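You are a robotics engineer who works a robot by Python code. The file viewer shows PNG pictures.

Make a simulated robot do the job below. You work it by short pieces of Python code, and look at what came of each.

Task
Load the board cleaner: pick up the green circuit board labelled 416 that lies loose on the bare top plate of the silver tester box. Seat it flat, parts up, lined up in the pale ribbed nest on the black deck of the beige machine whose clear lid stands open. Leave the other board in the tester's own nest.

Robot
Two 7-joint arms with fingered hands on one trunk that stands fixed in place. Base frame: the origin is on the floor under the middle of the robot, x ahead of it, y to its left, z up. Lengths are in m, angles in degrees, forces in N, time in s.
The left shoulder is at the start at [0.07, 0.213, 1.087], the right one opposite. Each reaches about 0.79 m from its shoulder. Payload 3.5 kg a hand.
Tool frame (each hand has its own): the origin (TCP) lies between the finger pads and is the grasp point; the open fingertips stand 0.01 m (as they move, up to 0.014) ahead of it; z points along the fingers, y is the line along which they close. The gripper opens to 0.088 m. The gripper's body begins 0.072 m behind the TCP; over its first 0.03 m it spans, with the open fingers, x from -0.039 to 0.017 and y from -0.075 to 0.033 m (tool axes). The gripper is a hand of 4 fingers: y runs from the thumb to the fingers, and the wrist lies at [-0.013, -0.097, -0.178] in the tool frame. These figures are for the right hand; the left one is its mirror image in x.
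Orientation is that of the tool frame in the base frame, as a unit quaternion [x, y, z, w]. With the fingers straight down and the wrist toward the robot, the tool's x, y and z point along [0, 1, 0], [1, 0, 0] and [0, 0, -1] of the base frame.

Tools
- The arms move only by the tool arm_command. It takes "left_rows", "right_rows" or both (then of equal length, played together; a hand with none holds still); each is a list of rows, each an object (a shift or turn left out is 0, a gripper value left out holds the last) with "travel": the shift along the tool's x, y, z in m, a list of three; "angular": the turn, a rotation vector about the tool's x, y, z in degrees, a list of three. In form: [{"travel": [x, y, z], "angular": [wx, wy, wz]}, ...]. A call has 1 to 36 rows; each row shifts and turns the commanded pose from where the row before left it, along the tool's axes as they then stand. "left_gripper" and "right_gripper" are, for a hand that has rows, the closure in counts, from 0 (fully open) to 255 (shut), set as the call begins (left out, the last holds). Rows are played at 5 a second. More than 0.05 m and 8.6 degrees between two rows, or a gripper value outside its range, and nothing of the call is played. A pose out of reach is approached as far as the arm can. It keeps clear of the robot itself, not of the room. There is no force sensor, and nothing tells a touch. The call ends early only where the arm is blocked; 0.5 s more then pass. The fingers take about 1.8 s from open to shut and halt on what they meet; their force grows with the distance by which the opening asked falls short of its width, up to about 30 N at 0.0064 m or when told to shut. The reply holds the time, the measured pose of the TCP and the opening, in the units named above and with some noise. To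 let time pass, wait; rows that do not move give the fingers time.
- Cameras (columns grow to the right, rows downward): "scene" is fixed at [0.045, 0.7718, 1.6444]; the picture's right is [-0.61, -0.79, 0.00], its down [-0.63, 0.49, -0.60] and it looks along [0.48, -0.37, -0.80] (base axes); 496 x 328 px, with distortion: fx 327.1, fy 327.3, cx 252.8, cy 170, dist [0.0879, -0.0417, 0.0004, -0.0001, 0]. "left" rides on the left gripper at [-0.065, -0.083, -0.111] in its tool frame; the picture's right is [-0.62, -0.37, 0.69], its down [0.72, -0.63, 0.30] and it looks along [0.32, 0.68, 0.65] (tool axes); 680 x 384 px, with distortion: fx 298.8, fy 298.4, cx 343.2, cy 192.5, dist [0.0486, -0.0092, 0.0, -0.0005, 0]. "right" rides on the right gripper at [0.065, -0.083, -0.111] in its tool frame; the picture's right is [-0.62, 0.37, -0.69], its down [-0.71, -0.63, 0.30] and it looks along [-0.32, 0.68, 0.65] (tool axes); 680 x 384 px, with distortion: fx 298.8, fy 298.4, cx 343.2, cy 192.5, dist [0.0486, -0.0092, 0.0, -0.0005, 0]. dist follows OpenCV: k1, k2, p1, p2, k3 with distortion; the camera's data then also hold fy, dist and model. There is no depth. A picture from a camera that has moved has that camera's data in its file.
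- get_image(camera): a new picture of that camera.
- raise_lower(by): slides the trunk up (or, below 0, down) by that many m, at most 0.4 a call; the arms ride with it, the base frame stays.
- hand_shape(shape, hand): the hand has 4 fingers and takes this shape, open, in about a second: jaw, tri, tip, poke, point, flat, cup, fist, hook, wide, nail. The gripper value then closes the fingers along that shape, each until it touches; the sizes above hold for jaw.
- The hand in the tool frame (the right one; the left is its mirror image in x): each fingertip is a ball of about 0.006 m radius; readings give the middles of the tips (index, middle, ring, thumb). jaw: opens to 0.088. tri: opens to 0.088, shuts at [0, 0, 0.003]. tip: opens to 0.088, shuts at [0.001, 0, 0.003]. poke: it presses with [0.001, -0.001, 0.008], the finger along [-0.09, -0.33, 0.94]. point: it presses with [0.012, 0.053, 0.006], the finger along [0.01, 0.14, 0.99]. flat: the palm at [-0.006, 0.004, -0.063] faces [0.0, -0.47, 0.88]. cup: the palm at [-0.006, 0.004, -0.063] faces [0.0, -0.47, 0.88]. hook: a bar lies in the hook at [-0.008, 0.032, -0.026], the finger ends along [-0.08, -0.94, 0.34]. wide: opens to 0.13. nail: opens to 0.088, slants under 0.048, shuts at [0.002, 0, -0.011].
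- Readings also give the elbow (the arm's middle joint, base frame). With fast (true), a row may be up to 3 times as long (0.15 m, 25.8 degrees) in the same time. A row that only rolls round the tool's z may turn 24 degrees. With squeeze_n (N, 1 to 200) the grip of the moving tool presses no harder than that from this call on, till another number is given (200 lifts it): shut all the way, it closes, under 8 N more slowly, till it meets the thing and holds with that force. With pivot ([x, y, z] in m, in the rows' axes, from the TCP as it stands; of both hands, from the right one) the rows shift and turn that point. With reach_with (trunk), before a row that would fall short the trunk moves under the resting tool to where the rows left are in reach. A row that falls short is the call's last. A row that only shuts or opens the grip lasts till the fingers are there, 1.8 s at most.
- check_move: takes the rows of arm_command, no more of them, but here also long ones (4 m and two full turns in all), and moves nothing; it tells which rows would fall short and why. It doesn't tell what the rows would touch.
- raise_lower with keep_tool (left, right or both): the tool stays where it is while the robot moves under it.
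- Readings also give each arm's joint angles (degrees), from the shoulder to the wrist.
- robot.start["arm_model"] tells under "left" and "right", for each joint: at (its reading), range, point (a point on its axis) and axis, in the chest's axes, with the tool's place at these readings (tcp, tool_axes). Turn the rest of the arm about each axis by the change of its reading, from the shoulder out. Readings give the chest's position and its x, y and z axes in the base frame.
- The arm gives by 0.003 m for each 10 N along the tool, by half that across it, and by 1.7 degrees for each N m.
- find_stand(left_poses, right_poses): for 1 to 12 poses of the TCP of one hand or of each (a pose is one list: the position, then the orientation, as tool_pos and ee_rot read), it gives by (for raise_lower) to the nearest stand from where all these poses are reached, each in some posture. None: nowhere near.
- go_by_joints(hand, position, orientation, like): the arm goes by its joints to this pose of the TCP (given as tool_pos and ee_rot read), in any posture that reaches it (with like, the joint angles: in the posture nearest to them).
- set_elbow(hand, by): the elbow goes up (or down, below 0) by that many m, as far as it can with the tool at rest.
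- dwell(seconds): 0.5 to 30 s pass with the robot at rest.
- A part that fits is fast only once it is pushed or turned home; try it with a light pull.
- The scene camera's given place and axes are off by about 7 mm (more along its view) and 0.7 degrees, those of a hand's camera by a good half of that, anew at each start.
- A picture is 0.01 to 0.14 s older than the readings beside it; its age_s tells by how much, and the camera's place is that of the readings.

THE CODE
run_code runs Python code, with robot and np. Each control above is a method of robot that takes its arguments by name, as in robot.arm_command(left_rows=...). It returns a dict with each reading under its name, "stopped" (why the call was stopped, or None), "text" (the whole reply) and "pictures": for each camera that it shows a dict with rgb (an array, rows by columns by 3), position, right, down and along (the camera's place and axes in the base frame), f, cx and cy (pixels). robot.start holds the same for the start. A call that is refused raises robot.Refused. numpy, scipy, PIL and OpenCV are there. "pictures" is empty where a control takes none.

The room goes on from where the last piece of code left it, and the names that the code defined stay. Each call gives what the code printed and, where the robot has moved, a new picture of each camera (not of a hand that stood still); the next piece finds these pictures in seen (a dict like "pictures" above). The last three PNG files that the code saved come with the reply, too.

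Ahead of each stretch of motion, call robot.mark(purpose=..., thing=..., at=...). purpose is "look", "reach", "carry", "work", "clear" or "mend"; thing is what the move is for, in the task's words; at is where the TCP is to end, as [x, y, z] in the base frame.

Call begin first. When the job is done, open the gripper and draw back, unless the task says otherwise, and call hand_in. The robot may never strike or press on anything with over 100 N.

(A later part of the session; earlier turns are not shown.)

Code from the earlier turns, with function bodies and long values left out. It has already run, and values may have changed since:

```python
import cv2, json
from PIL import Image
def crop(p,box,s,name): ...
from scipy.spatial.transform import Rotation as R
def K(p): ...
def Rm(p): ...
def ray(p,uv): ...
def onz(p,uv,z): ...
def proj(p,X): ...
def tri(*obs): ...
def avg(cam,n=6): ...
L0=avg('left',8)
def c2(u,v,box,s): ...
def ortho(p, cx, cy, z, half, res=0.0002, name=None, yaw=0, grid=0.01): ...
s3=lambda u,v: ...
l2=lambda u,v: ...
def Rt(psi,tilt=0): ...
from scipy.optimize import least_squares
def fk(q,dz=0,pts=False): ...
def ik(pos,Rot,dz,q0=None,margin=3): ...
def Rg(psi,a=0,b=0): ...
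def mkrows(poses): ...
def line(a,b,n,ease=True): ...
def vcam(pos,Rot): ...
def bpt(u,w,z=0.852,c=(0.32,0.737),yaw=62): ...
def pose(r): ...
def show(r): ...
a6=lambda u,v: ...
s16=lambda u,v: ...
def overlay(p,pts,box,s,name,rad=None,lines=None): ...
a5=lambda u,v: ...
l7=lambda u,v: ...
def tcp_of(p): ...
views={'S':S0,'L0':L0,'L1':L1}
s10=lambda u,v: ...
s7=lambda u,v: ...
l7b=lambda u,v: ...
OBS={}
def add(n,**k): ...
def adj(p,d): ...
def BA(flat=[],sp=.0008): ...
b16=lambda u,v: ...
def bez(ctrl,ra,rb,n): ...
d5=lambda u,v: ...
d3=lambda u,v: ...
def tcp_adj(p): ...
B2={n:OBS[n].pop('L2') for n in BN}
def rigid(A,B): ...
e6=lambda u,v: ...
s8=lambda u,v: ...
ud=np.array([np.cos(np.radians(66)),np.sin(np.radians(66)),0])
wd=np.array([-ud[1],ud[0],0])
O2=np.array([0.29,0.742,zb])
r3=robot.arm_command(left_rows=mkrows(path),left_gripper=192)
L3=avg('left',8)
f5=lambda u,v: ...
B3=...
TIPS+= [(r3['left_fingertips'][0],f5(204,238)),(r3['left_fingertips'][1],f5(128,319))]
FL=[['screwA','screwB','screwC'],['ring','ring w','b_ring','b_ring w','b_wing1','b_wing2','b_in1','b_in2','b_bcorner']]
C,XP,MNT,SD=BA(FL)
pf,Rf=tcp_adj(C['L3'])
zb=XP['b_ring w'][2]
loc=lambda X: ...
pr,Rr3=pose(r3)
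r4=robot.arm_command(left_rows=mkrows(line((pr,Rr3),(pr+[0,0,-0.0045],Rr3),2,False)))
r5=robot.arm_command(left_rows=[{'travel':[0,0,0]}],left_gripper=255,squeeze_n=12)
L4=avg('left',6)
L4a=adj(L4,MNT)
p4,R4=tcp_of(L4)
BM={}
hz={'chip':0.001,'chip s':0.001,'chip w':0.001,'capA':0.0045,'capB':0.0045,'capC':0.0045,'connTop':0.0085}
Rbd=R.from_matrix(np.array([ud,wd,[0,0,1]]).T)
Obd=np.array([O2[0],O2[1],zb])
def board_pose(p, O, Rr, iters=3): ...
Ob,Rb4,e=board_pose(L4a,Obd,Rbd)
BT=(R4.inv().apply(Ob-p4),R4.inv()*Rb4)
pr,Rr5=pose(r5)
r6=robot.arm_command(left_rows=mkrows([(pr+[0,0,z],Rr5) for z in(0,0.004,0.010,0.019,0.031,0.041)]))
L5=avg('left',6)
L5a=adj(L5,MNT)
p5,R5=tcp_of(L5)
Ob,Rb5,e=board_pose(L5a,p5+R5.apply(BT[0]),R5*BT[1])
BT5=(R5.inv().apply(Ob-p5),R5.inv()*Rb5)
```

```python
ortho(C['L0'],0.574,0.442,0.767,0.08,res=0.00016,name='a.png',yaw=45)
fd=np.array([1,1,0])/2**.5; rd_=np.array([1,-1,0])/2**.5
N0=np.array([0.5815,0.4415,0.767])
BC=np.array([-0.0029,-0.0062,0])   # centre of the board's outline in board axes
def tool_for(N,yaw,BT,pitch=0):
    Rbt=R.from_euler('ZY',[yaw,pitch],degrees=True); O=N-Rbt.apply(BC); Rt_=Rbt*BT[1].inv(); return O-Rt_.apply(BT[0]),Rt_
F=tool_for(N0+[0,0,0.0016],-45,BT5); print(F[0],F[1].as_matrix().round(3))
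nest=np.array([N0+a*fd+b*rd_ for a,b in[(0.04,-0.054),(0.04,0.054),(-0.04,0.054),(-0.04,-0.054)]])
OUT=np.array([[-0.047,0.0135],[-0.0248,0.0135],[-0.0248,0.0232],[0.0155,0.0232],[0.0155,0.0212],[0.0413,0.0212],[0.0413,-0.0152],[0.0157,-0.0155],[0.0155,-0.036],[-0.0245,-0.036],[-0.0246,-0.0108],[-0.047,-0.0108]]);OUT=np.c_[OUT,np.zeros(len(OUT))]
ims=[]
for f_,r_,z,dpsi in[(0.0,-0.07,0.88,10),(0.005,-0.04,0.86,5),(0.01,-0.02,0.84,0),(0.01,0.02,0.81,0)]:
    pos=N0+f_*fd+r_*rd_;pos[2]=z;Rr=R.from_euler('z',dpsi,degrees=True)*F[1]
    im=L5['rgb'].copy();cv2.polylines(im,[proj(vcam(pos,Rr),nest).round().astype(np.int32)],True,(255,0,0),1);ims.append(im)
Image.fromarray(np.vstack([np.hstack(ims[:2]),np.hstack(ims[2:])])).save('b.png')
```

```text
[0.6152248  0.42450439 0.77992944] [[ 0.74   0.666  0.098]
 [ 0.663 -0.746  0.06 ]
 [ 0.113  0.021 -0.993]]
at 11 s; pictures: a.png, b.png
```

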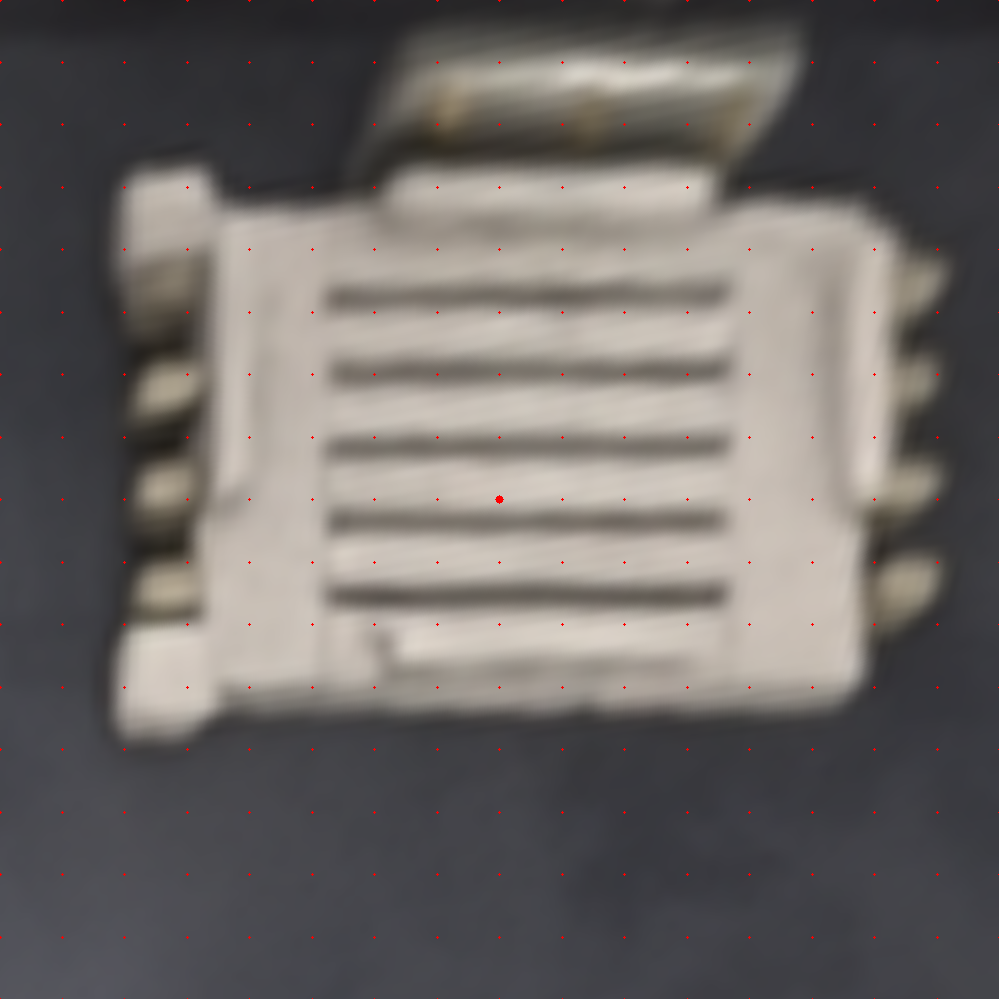

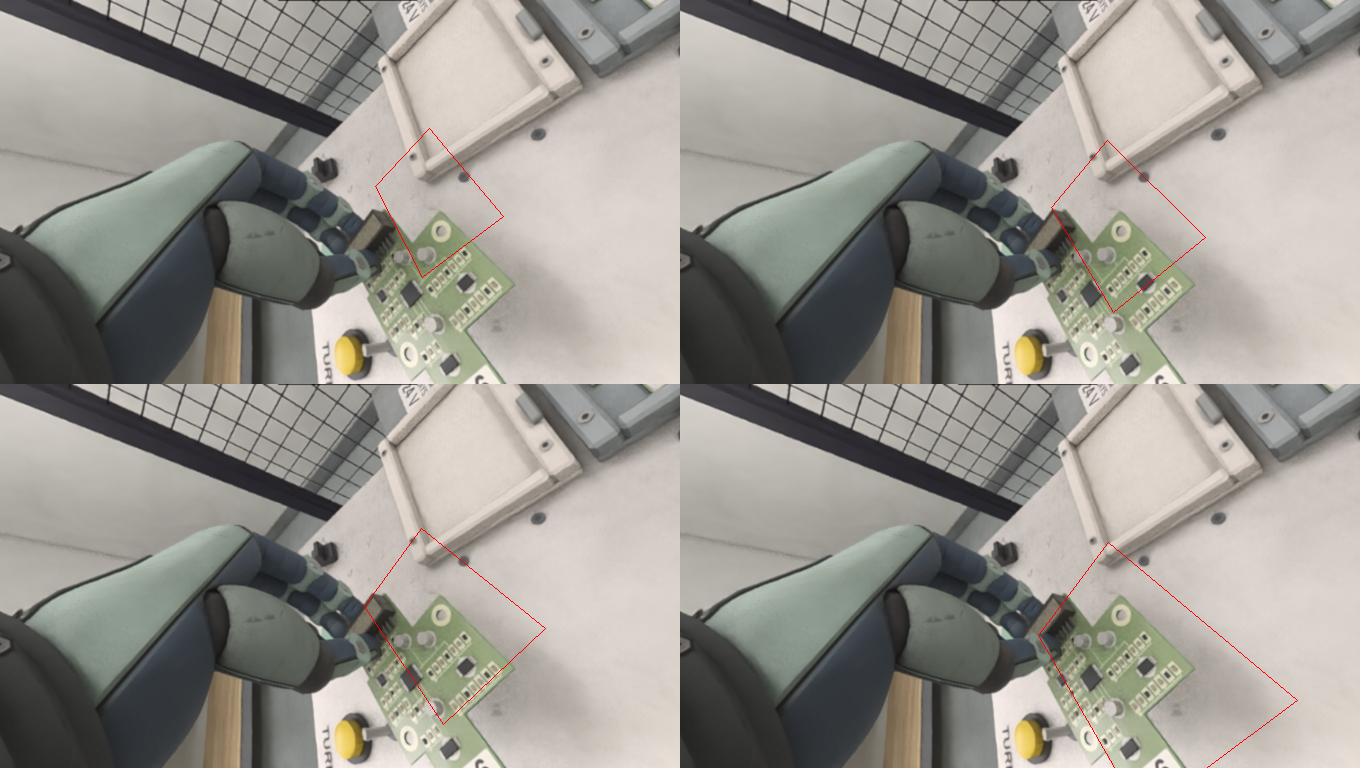

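```python
pr,Rr6=pose(r6)
W1=N0+0.005*fd-0.09*rd_;W1[2]=0.892
RW1=R.from_euler('z',10,degrees=True)*F[1]
path=bez([pr,[0.325,0.67,0.945],[0.43,0.56,0.935],W1],Rr6,RW1,20)
rows=mkrows(path)
full=rows+mkrows([path[-1],(F[0]+[0,0,0.03],F[1]),(F[0]+[0.003,0,-0.004],F[1])])
ck=robot.check_move(left_rows=full)['text']; print(ck)
print(max(np.linalg.norm(r_['travel']) for r_ in rows),max(np.linalg.norm(r_['angular']) for r_ in rows))
if ck.startswith('every row'):
    robot.mark(purpose='carry',thing='green circuit board labelled 416',at=[float(v) for v in F[0]])
    r7=robot.arm_command(left_rows=rows); show(r7); print(W1)
    L6=avg('left',8); S6=avg('scene',4); L6a=adj(L6,MNT); p6,R6=tcp_of(L6)
    Ob,Rb6,e=board_pose(L6a,p6+R6.apply(BT5[0]),R6*BT5[1]); print(p6,Ob,Rb6.as_euler('ZYX',degrees=True),e)
    BT6=(R6.inv().apply(Ob-p6),R6.inv()*Rb6); print('board in tool',BT6[0],BT6[1].as_euler('ZYX',degrees=True))
    crop(L6,(350,95,520,265),6,'a.png')
    ortho(L6a,0.574,0.442,0.767,0.08,res=0.00016,name='b.png',yaw=45)
```

```text
every row is in reach
left fingertips at the last pose, as now bent (base frame): [[0.621, 0.412, 0.771], [0.631, 0.422, 0.773], [0.637, 0.435, 0.777], [0.61, 0.431, 0.772]]
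0.02420773275287333 6.702391397410753
t 15.0 stopped None pos [0.5202 0.5058 0.8906] psi -38.27 z [ 0.083  0.071 -0.994] w 0.0077 
 tips [[-0.0057, 0.0089, 0.004], [0.0102, 0.0101, 0.0034], [0.0235, 0.004, 0.0], [0.0009, -0.0109, 0.0024]] 
 q [125.0, 32.2, -48.0, 66.4, -68.9, -19.0, -43.5] elbow [0.276, 0.3887, 1.2075] chest [0.0113, 0.0098, 1.0891] right [0.5619, 0.0522, 1.1098]
[0.52139592 0.50867514 0.892     ]
[0.51972097 0.50542873 0.89139222] [0.48993126 0.52204158 0.87978197] [-38.91971641  -1.88724357  -1.70082654] 0.6683977842330933
board in tool [-0.0065031  -0.03394554  0.01017944] [ 90.67365936   0.63822114 172.02675198]
at 15 s; pictures: scene, left, a.png, b.png
```

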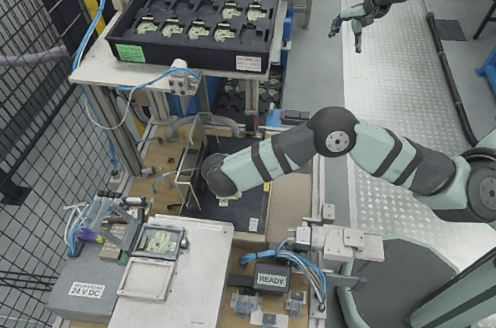

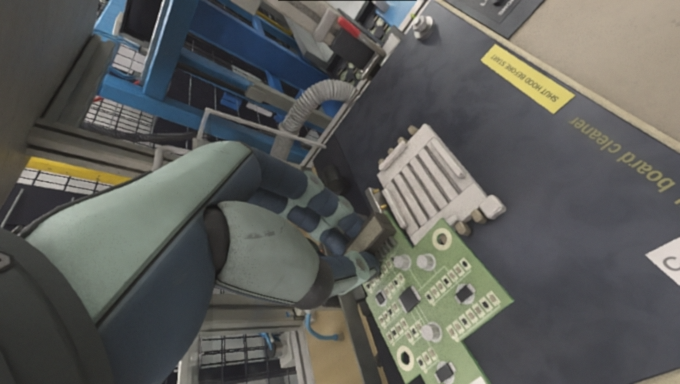

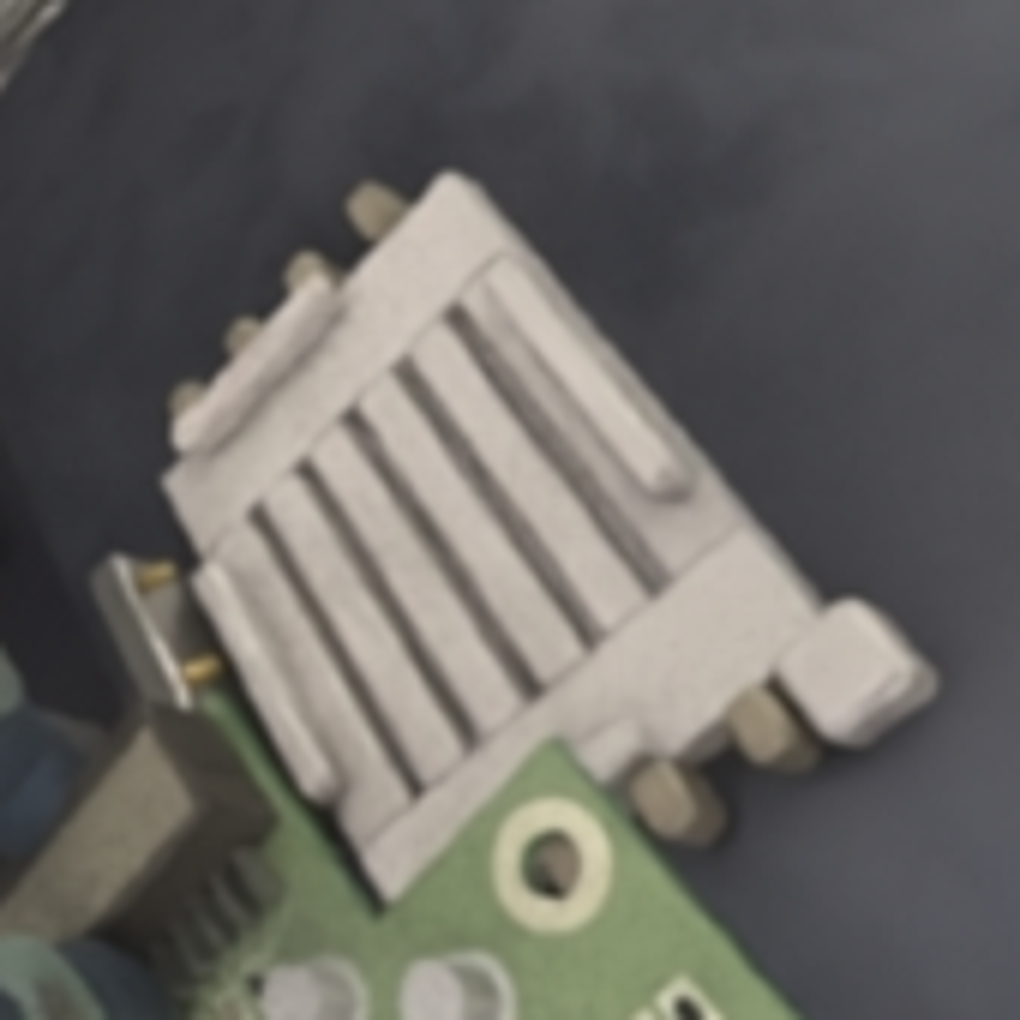

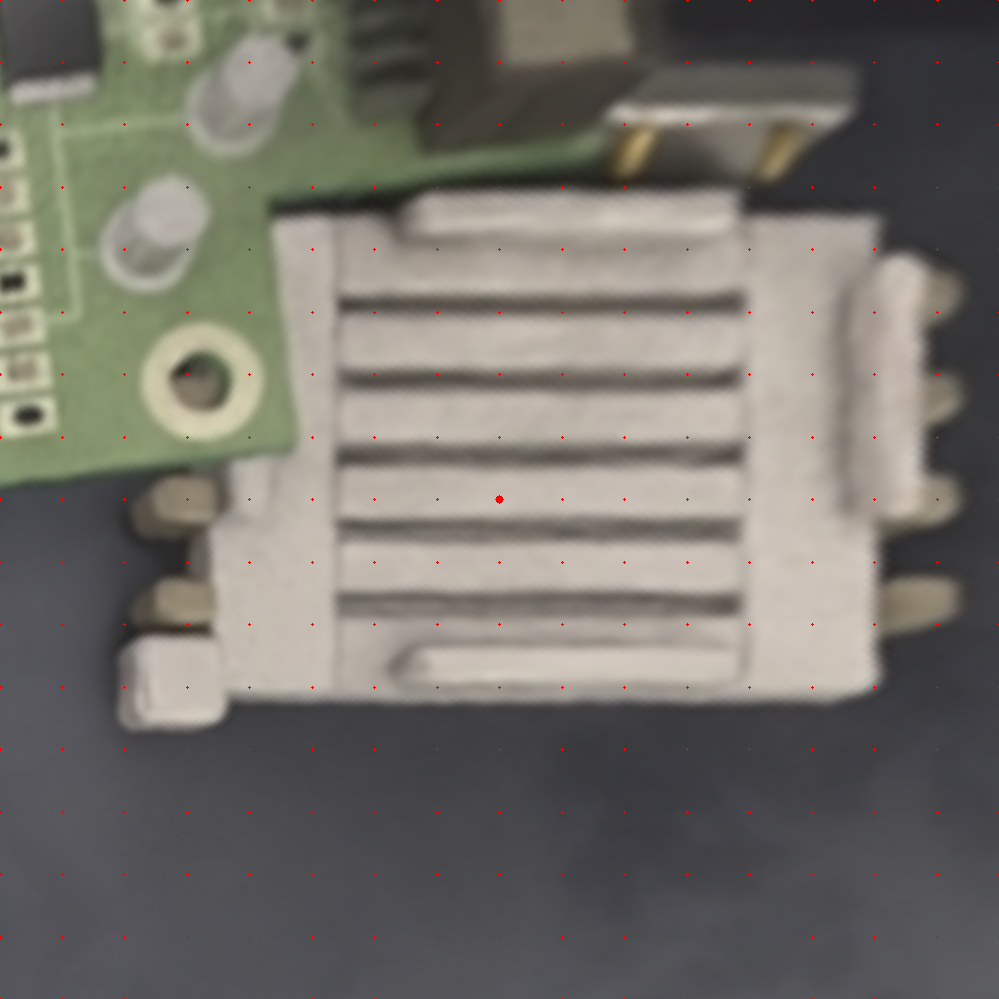

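```python
def o2w(u,v,cx=0.574,cy=0.442,z=0.767,res=0.00016,n=999): return np.array([cx,cy,z])+(u-n/2+.5)*res*rd_-(v-n/2+.5)*res*fd
CL0=C['L0']; views['L6']=L6
for i,(a,b) in enumerate(zip((297,371,447,521,596),(303,379,454,529,604))):
    add('sl%d'%i,L0=proj(CL0,o2w(327,a))[0],L6=proj(L6a,o2w(339,b))[0]); add('sr%d'%i,L0=proj(CL0,o2w(729,a))[0],L6=proj(L6a,o2w(744,b))[0])
g6=lambda u,v:c2(u,v,(350,95),6)
add('foot r',L6=g6(842,665)); add('nest corner',L6=g6(449,170))
crop(L6,(390,0,680,150),4,'a.png'); crop(L0,(440,30,540,190),6,'b.png')
FL2=FL+[['sl%d'%i for i in range(5)]+['sr%d'%i for i in range(5)]]
C,XP,MNT,SD=BA(FL2)
for n in XP:
    if n[:2] in('sl','sr') or 'foot' in n or 'nest' in n or n in('b_ring',): print(n,XP[n].round(4),(SD[n]*1000).round(1))
print(tcp_adj(C['L6'])[0])
```

```text
cost 37.23678902556037 scene [ 3.3 -2.2 15.2  1.  -0.6  4.4] mount [ 0.3  0.3 -2.2  3.6 -0.9  0.5] +- [0.7 0.7 0.9 3.1 3.2 2.6]
[[-0.2  0.2  0.4  1.3  0.6  1.4]
 [-0.1 -0.3  0.2  0.   0.2 -0.2]
 [ 0.4 -0.5 -0.3 -0.7 -0.8  0.2]
 [-0.   0.2  0.1  0.1  0.1 -0.1]
 [ 0.2  0.4 -0.4  0.4 -0.6 -1. ]]
nest corner [0.5939 0.378  0.7656] [2.5 1.4 3.2]
foot r [0.5156 0.4583 0.7673] [1.8 0.9 3.3]
foot l [0.5657 0.51   0.7689] [2.6 1.2 3.5]
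b_ring [0.2673 0.7333 0.8609] [0.8 0.9 1.3]
sl0 [0.5756 0.4828 0.7687] [2.3 0.9 3. ]
sr0 [0.6209 0.4373 0.7687] [2.7 1.1 3. ]
sl1 [0.5671 0.4743 0.7687] [2.2 0.9 3. ]
sr1 [0.6124 0.4288 0.7687] [2.6 1.1 3. ]
sl2 [0.5586 0.4659 0.7687] [2.1 0.9 3. ]
sr2 [0.6039 0.4204 0.7687] [2.5 1.1 3. ]
sl3 [0.5502 0.4575 0.7687] [2.  0.9 3. ]
sr3 [0.5955 0.412  0.7687] [2.4 1.1 3. ]
sl4 [0.5417 0.4491 0.7687] [1.9 0.9 3. ]
sr4 [0.587  0.4036 0.7687] [2.3 1.2 3. ]
[0.51921742 0.50582535 0.89130746]
at 15 s; pictures: a.png, b.png
```

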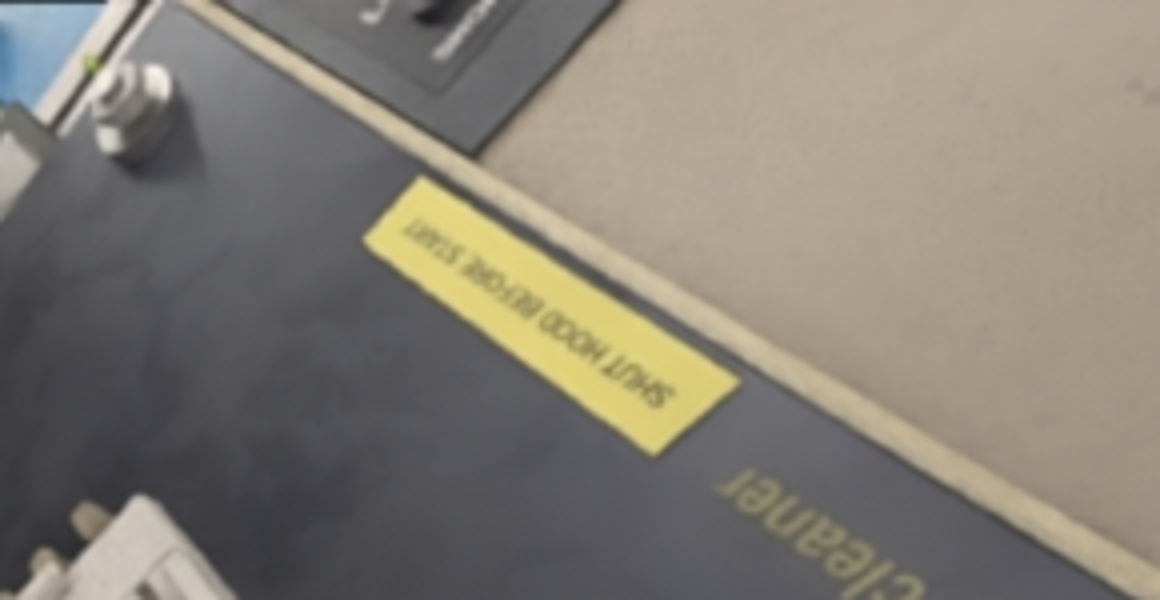

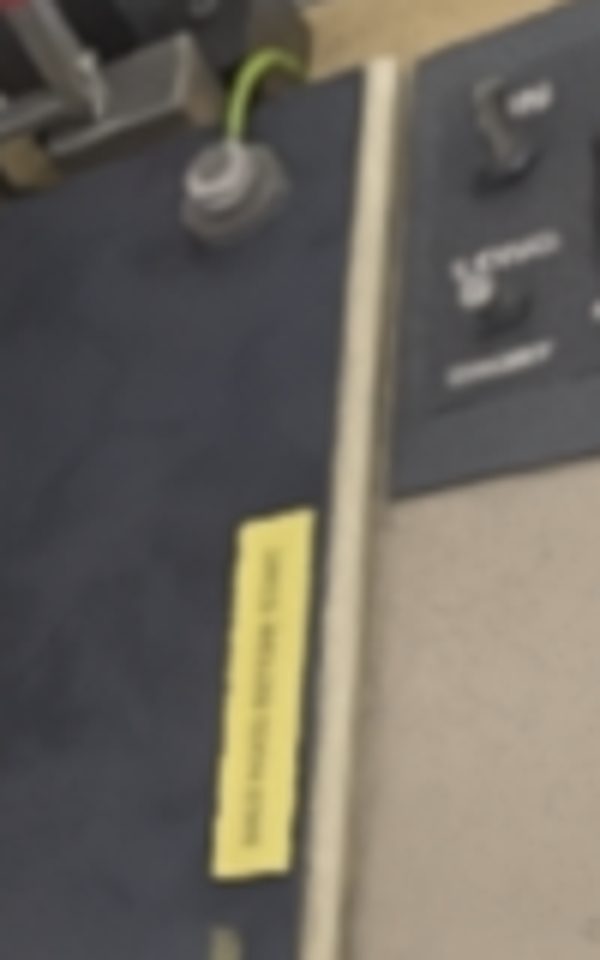

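```python
h4=lambda u,v:c2(u,v,(390,0),4); k6=lambda u,v:c2(u,v,(440,30),6)
del OBS['yellow bl']
for n,a,b in[('y1',(362,239),(241,523)),('y2',(421,175),(315,508)),('y3',(743,381),(289,872)),('y4',(655,457),(213,879))]: add(n,L6=h4(*a),L0=k6(*b))
add('y4',S=s7(725,568))
FL2=FL+[['sl%d'%i for i in range(5)]+['sr%d'%i for i in range(5)],['y1','y2','y3','y4']]
C,XP,MNT,SD=BA(FL2)
SL=np.array([XP['sl%d'%i] for i in range(5)]);SR=np.array([XP['sr%d'%i] for i in range(5)])
N1=(SL.mean(0)+SR.mean(0))/2; dd=(SR-SL).mean(0); nyaw=np.degrees(np.arctan2(dd[1],dd[0]))
print(N1,nyaw,np.linalg.norm(dd),np.linalg.norm(SL[0]-SL[4])/4,XP['y1'],SD['sl2'])
# board model follows the fit
zb=XP['b_ring w'][2]; Obd=np.array([O2[0],O2[1],zb])
p6,R6=tcp_adj(C['L6'])
Ob,Rb6,e=board_pose(C['L6'],p6+R6.apply(BT6[0]),R6*BT6[1]); BT6=(R6.inv().apply(Ob-p6),R6.inv()*Rb6); print(BT6[0],BT6[1].as_euler('ZYX',degrees=True),e)
ortho(C['L6'],N1[0],N1[1],N1[2],0.07,res=0.00014,name='a.png',yaw=nyaw+90)
print('cam',(C['L6']['position']-N1)@rd_,(C['L6']['position']-N1)@fd,(C['L6']['position']-N1)[2])
H=tool_for(N1+[0,0,0.0016+0.003+0.022],nyaw,BT6,pitch=-4)
print(H[0],H[1].as_matrix().round(3),R.from_euler('ZY',[nyaw,-4],degrees=True).apply([-0.044,0,0]))
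pr,Rr7=pose(r7); off=pr-p6; print(off)
path=bez([pr,pr+0.075*rd_+[0,0,-0.01],H[0]+off+[0,0,0.045],H[0]+off],Rr7,H[1],10)
rows=mkrows(path)
ck=robot.check_move(left_rows=rows+mkrows([path[-1],(path[-1][0]+[0.002,0,-0.028],path[-1][1])]))['text']; print(ck)
```

```text
cost 39.05189064888121 scene [ 3.8 -2.2 15.2  1.  -0.   4.2] mount [ 0.3  0.2 -2.3  3.6 -0.7  1.1] +- [0.7 0.7 0.8 3.  3.2 2.5]
[[-0.2  0.2  0.3  1.1  0.5  0.3]
 [-0.1 -0.3  0.2 -0.   0.2 -0.3]
 [ 0.4 -0.5 -0.3 -0.8 -0.8  0.2]
 [-0.1  0.2  0.1  0.1  0.1 -0.1]
 [ 0.2  0.3 -0.4  0.7 -0.5  0.4]]
[0.58125144 0.44310022 0.7689091 ] -45.06847917614564 0.06421813933503495 0.011945988110844958 [0.54958562 0.32258554 0.76137477] [0.00198402 0.00086026 0.00282465]
[-0.00638279 -0.03402916  0.01003788] [ 90.60580916   0.52428375 172.12760592] 0.6683204770088196
cam -0.1654900598476898 -0.08694407022205883 0.22490395548474218
[0.61493851 0.42568123 0.8086194 ] [[ 0.687  0.713  0.139]
 [ 0.714 -0.698  0.054]
 [ 0.136  0.062 -0.989]] [-0.03099979  0.03107398 -0.00306928]
[ 9.85197142e-04 -2.49329343e-05 -7.42210224e-04]
every row is in reach
left fingertips at the last pose, as now bent (base frame): [[0.621, 0.417, 0.777], [0.632, 0.427, 0.779], [0.637, 0.441, 0.783], [0.611, 0.436, 0.777]]
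at 15 s; pictures: scene, a.png
```

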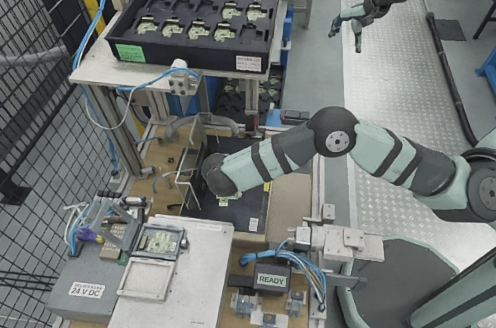

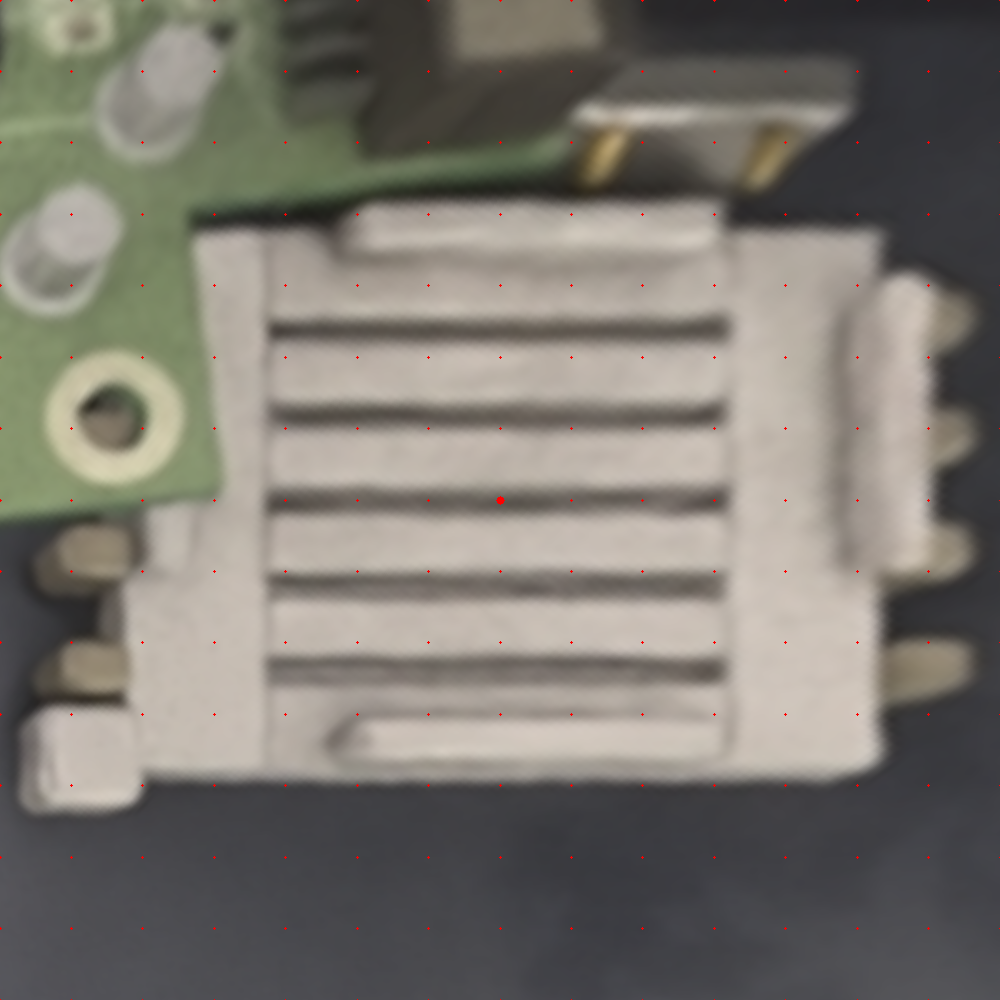

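```python
robot.mark(purpose='carry',thing='green circuit board labelled 416',at=[float(v) for v in H[0]+off-[0,0,0.022]])
r8=robot.arm_command(left_rows=rows); show(r8); print(H[0]+off)
L7=avg('left',8); S7=avg('scene',4); L7a=adj(L7,MNT); p7,R7=tcp_of(L7)
Ob,Rb7,e=board_pose(L7a,p7+R7.apply(BT6[0]),R7*BT6[1]); print(p7,Ob,Rb7.as_euler('ZYX',degrees=True),e)
BT7=(R7.inv().apply(Ob-p7),R7.inv()*Rb7); print('board in tool',BT7[0],BT7[1].as_euler('ZYX',degrees=True))
crop(L7,(340,130,660,384),4,'a.png')
ortho(L7a,N1[0],N1[1],N1[2],0.07,res=0.00014,name='b.png',yaw=nyaw+90)
```

```text
t 17.4 stopped None pos [0.6177 0.4274 0.8101] psi -44.45 z [ 0.134  0.048 -0.99 ] w 0.0077 
 tips [[-0.0057, 0.0089, 0.004], [0.0102, 0.0101, 0.0034], [0.0235, 0.004, 0.0], [0.0009, -0.0109, 0.0024]] 
 q [102.9, 30.1, -26.3, 44.5, -60.6, -17.3, -37.6] elbow [0.3179, 0.372, 1.1163] chest [0.0117, 0.0095, 1.0891] right [0.5619, 0.0521, 1.1099]
[0.6159237  0.4256563  0.80787719]
[0.61608149 0.42655811 0.80903093] [0.58910596 0.4463515  0.7958773 ] [-44.87996987  -4.20985554  -0.16099696] 0.5656880140304565
board in tool [-0.00608709 -0.03388823  0.01034456] [ 90.42114856   0.64870181 172.48674198]
at 17 s; pictures: scene, left, a.png, b.png
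```

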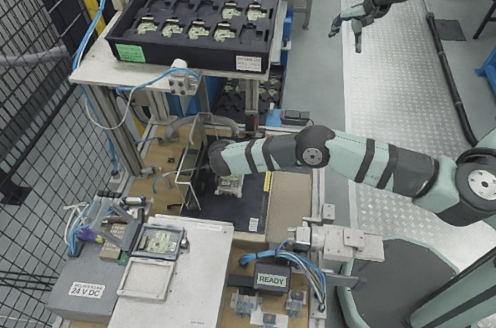

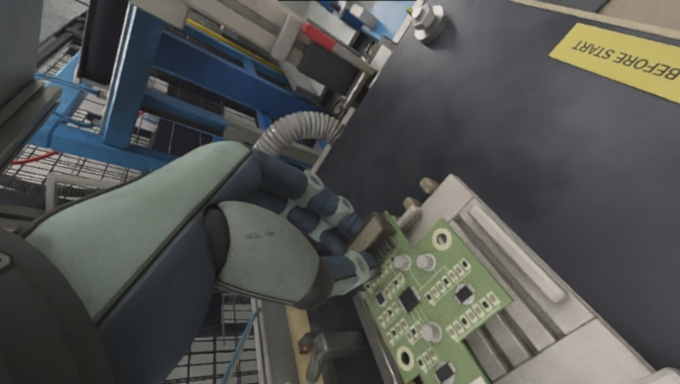

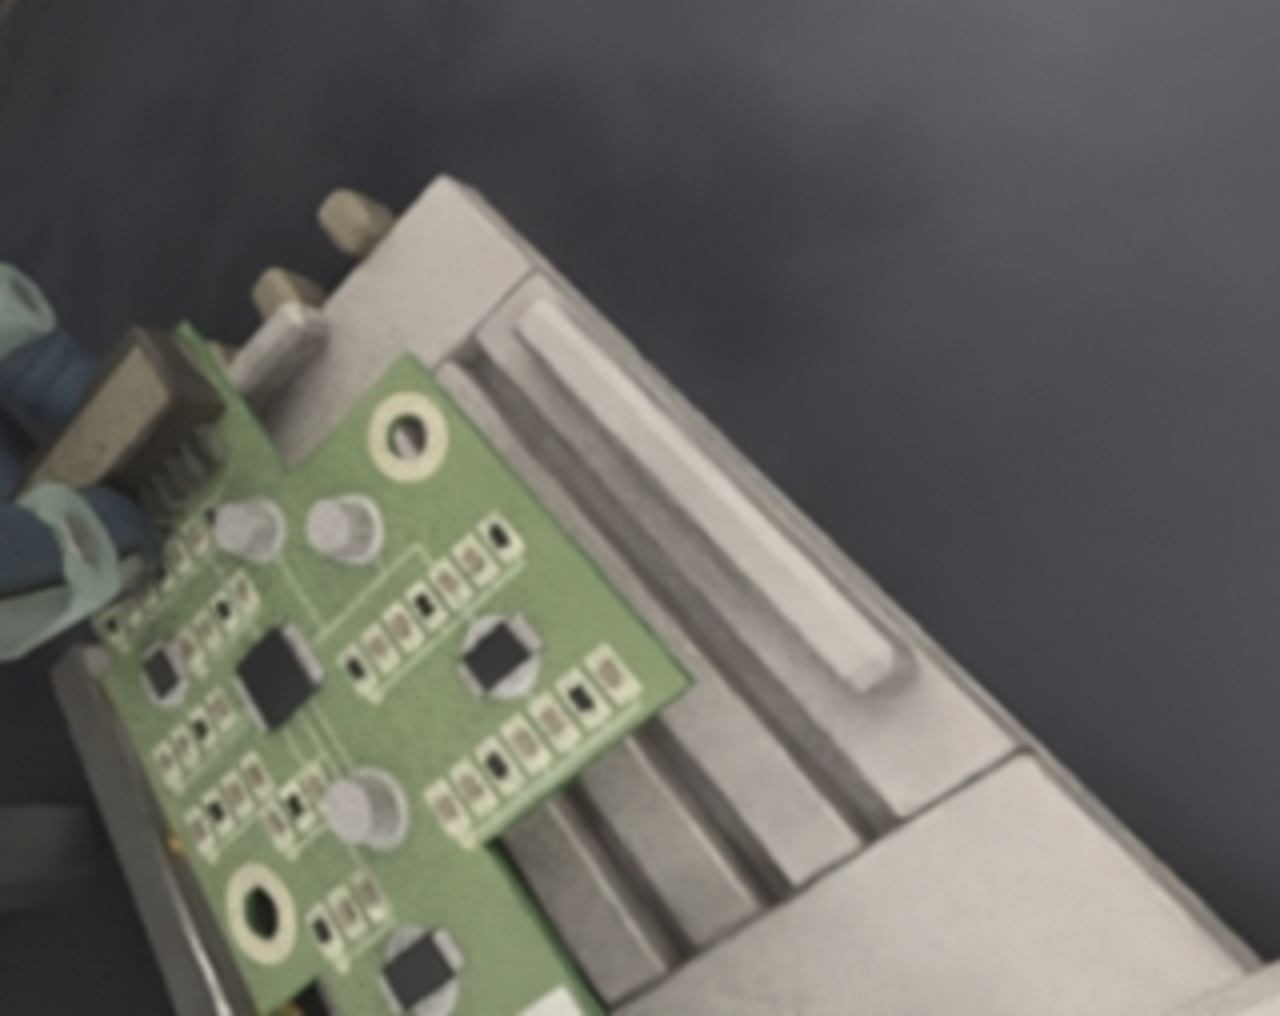

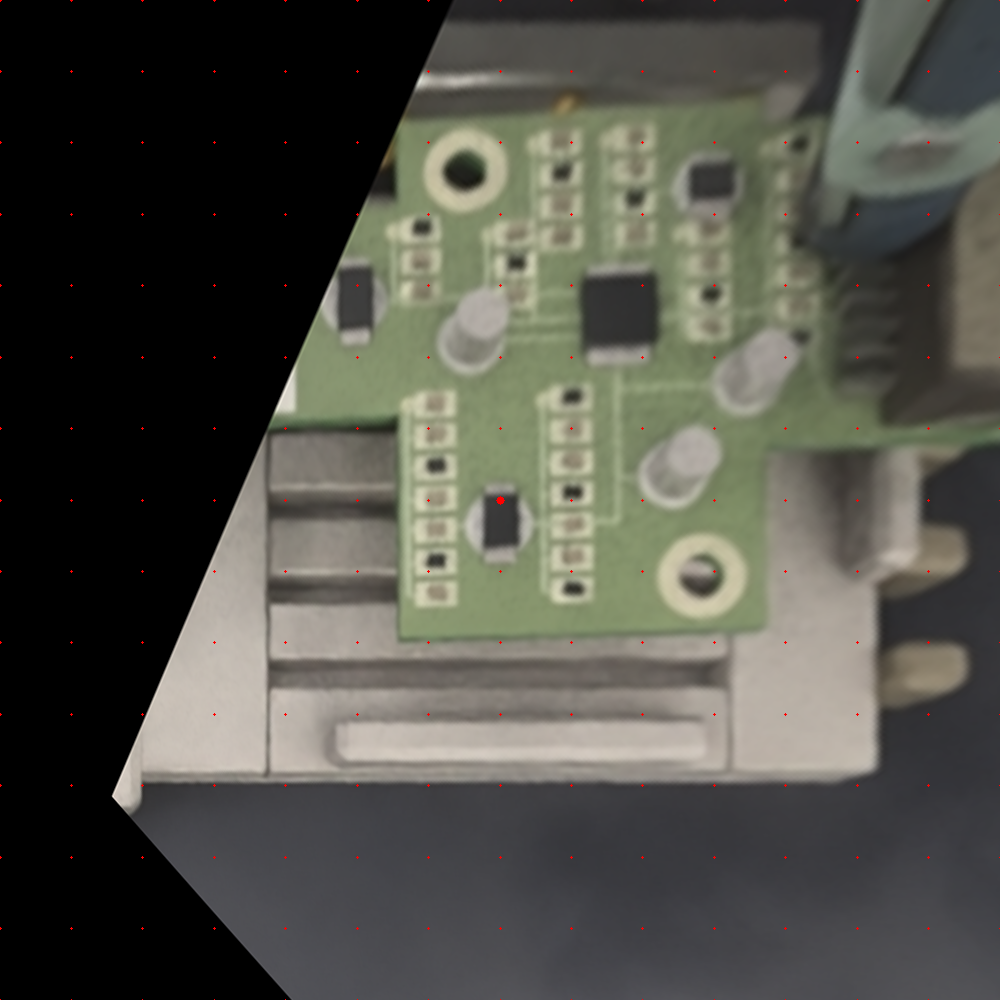

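```python
views['L7']=L7; CL6=C['L6']
ny=np.radians(nyaw); nr=np.array([np.cos(ny),np.sin(ny),0]); nf=np.array([-nr[1],nr[0],0]); N1o=N1.copy()
def o2(u,v): return N1o+(u-499.5)*0.00014*nr-(v-499.5)*0.00014*nf
for n,v in(('sl2',501),('sl3',587),('sl4',673)): add(n,L7=proj(L7a,o2(269,v))[0])
add('sr4',L7=proj(L7a,o2(730,673))[0])
add('y1',L7=(548.5,56.3)); add('y2',L7=(577.3,22.5))
add('nfL',L7=proj(L7a,o2(340,738))[0],L6=proj(CL6,o2(360,738))[0]); add('nfR',L7=proj(L7a,o2(703,738))[0],L6=proj(CL6,o2(722,739))[0])
add('efN',L7=proj(L7a,o2(902,562))[0],L6=proj(CL6,o2(910,566))[0])
C,XP,MNT,SD=BA(FL2)
SL=np.array([XP['sl%d'%i] for i in range(5)]);SR=np.array([XP['sr%d'%i] for i in range(5)])
N1=(SL.mean(0)+SR.mean(0))/2; dd=(SR-SL).mean(0); nyaw=np.degrees(np.arctan2(dd[1],dd[0])); print(N1,nyaw,np.linalg.norm(dd),SD['sl3'])
nl=lambda X:np.array([(X-N1)@nr,(X-N1)@nf,(X-N1)[2]]).round(4)
for n in('nfL','nfR','efN'): print(n,nl(XP[n]))
zb=XP['b_ring w'][2]; Obd=np.array([O2[0],O2[1],zb])
p7,R7=tcp_adj(C['L7']); print('cam',nl(C['L7']['position']))
Ob,Rb7,e=board_pose(C['L7'],p7+R7.apply(BT7[0]),R7*BT7[1]); BT7=(R7.inv().apply(Ob-p7),R7.inv()*Rb7)
print('centre',nl(Ob+Rb7.apply(BC)),Rb7.as_euler('ZYX',degrees=True))
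for q in OUT: print(nl(Ob+Rb7.apply(q-[0,0,0.0016])))
for t in r8['left_fingertips']: print('tip',nl(p7+R7.apply(t)))
overlay(C['L7'],[],(340,170,560,384),5,'a.png',lines=[Ob+Rb7.apply(OUT)])
```

```text
cost 41.38167895647039 scene [ 3.8 -2.5 15.1  1.3  0.1  4.2] mount [ 0.3  0.2 -2.3  3.6 -1.   1. ] +- [0.7 0.6 0.7 2.8 2.9 2.2]
[[-0.1  0.2  0.3  1.1  0.4  0.1]
 [-0.1 -0.3  0.2 -0.   0.2 -0.3]
 [ 0.4 -0.5 -0.3 -0.8 -0.8  0.2]
 [-0.   0.2  0.1  0.1  0.1 -0.1]
 [ 0.3  0.3 -0.3  1.  -0.5 -0.1]
 [-0.3 -0.  -0.  -0.2  0.   0.7]]
[0.58150458 0.44305877 0.76830942] -45.08497929120226 0.06441548159010105 [0.0010483  0.0006414  0.00164474]
nfL [-0.0237 -0.0348  0.0063]
nfR [ 0.0239 -0.0354  0.0083]
efN [ 0.0528 -0.0108  0.0051]
cam [-0.054  -0.0677  0.1383]
centre [0.0003 0.0016 0.0275] [-44.86094861  -4.24683354  -0.1459965 ]
[-0.0436  0.0211  0.0226]
[-0.0215  0.0212  0.0243]
[-0.0215  0.0309  0.0242]
[0.0187 0.031  0.0272]
[0.0187 0.029  0.0272]
[0.0444 0.0291 0.0291]
[ 0.0445 -0.0073  0.0292]
[ 0.019  -0.0077  0.0273]
[ 0.0189 -0.0282  0.0274]
[-0.021  -0.0283  0.0244]
[-0.0212 -0.0031  0.0243]
[-0.0436 -0.0032  0.0227]
tip [0.0454 0.0079 0.0368]
tip [0.0463 0.0236 0.0395]
tip [0.0397 0.0362 0.0442]
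tip [0.0255 0.014  0.038 ]
at 17 s; pictures: a.png
```

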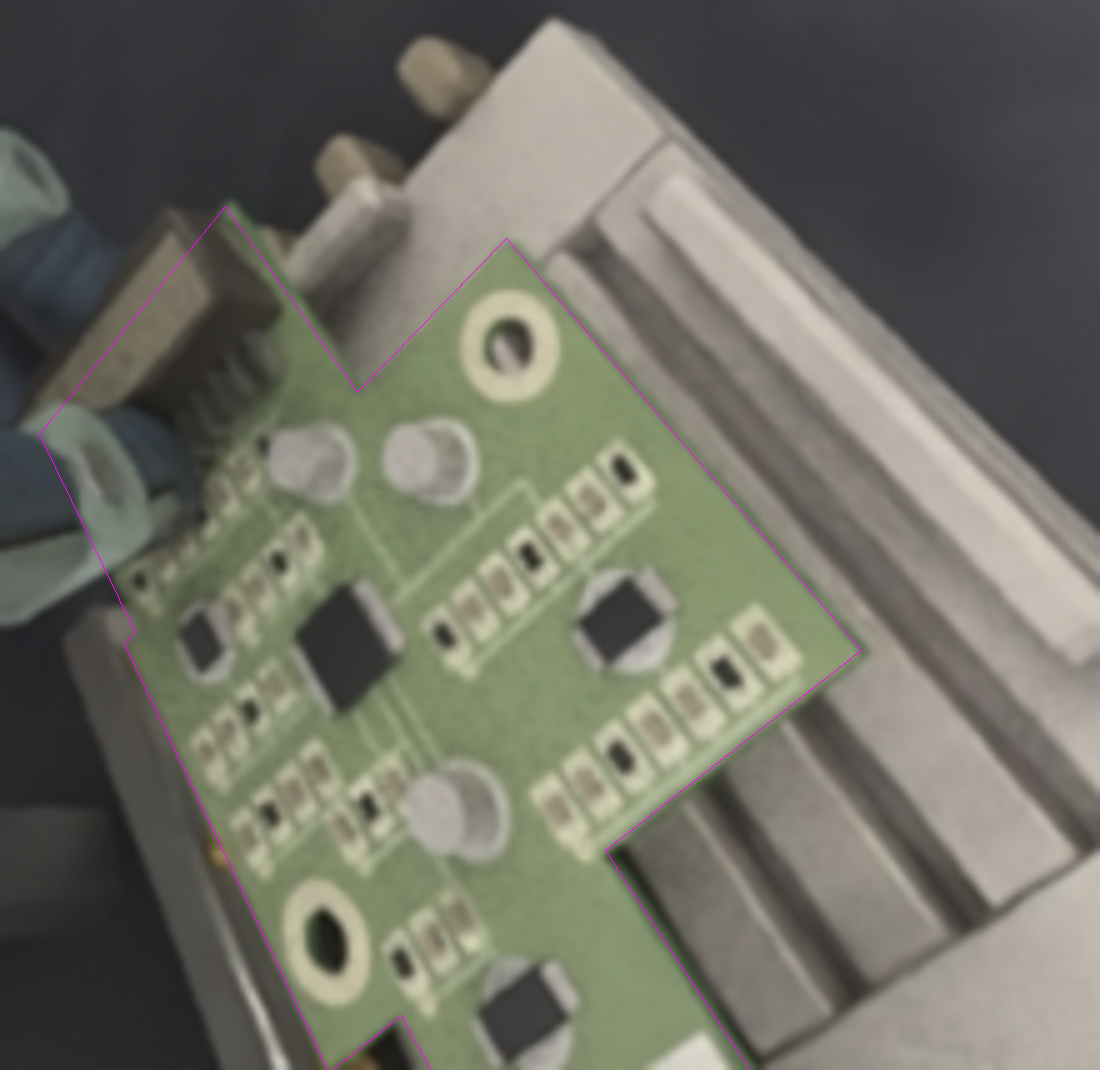

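```python
pr,Rr8=pose(r8)
dl=-0.0006*nr-0.0014*nf
path=[(pr,Rr8),(pr+dl*0.6+[0,0,-0.006],Rr8),(pr+dl+[0,0,-0.012],Rr8),(pr+dl+[0,0,-0.017],Rr8),(pr+dl+[0,0,-0.0205],Rr8)]
robot.mark(purpose='carry',thing='green circuit board labelled 416',at=[float(v) for v in path[-1][0]])
r9=robot.arm_command(left_rows=mkrows(path)); show(r9); print(path[-1][0])
L8=avg('left',8); L8a=adj(L8,MNT); p8,R8=tcp_of(L8)
Ob,Rb8,e=board_pose(L8a,p8+R8.apply(BT7[0]),R8*BT7[1]); print(p8,'centre',nl(Ob+Rb8.apply(BC)),Rb8.as_euler('ZYX',degrees=True),e)
BT8=(R8.inv().apply(Ob-p8),R8.inv()*Rb8); print('board in tool',BT8[0],BT8[1].as_euler('ZYX',degrees=True))
for q in OUT[[0,2,5,6,8,9,11]]: print(nl(Ob+Rb8.apply(q-[0,0,0.0016])))
crop(L8,(340,130,660,384),4,'a.png')
ortho(L8a,N1[0],N1[1],N1[2],0.07,res=0.00014,name='b.png',yaw=nyaw+90)
```

```text
t 18.5 stopped None pos [0.6135 0.4264 0.7877] psi -44.45 z [ 0.134  0.048 -0.99 ] w 0.0077 
 tips [[-0.0057, 0.0089, 0.004], [0.0102, 0.0101, 0.0034], [0.0235, 0.004, 0.0], [0.0009, -0.0109, 0.0024]] 
 q [99.7, 30.5, -24.8, 43.5, -59.8, -15.9, -38.7] elbow [0.3175, 0.37, 1.1038] chest [0.0116, 0.0095, 1.0891] right [0.5619, 0.0522, 1.1098]
[0.61628511 0.42683601 0.7896    ]
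[0.61337434 0.4260238  0.78533758] centre [-0.0015 -0.0008  0.0038] [-45.08129109  -3.91490645  -0.20436572] 0.5958157181739807
board in tool [-0.00619399 -0.03397738  0.01020958] [ 90.54126133   0.36821201 172.43217569]
[-0.0454  0.0189 -0.0009]
[-0.0232  0.0286  0.0006]
[0.0427 0.0265 0.0051]
[ 0.0427 -0.0099  0.0053]
[ 0.017  -0.0307  0.0036]
[-0.023  -0.0306  0.0008]
[-0.0454 -0.0054 -0.0008]
at 19 s; pictures: scene, left, a.png, b.png
```

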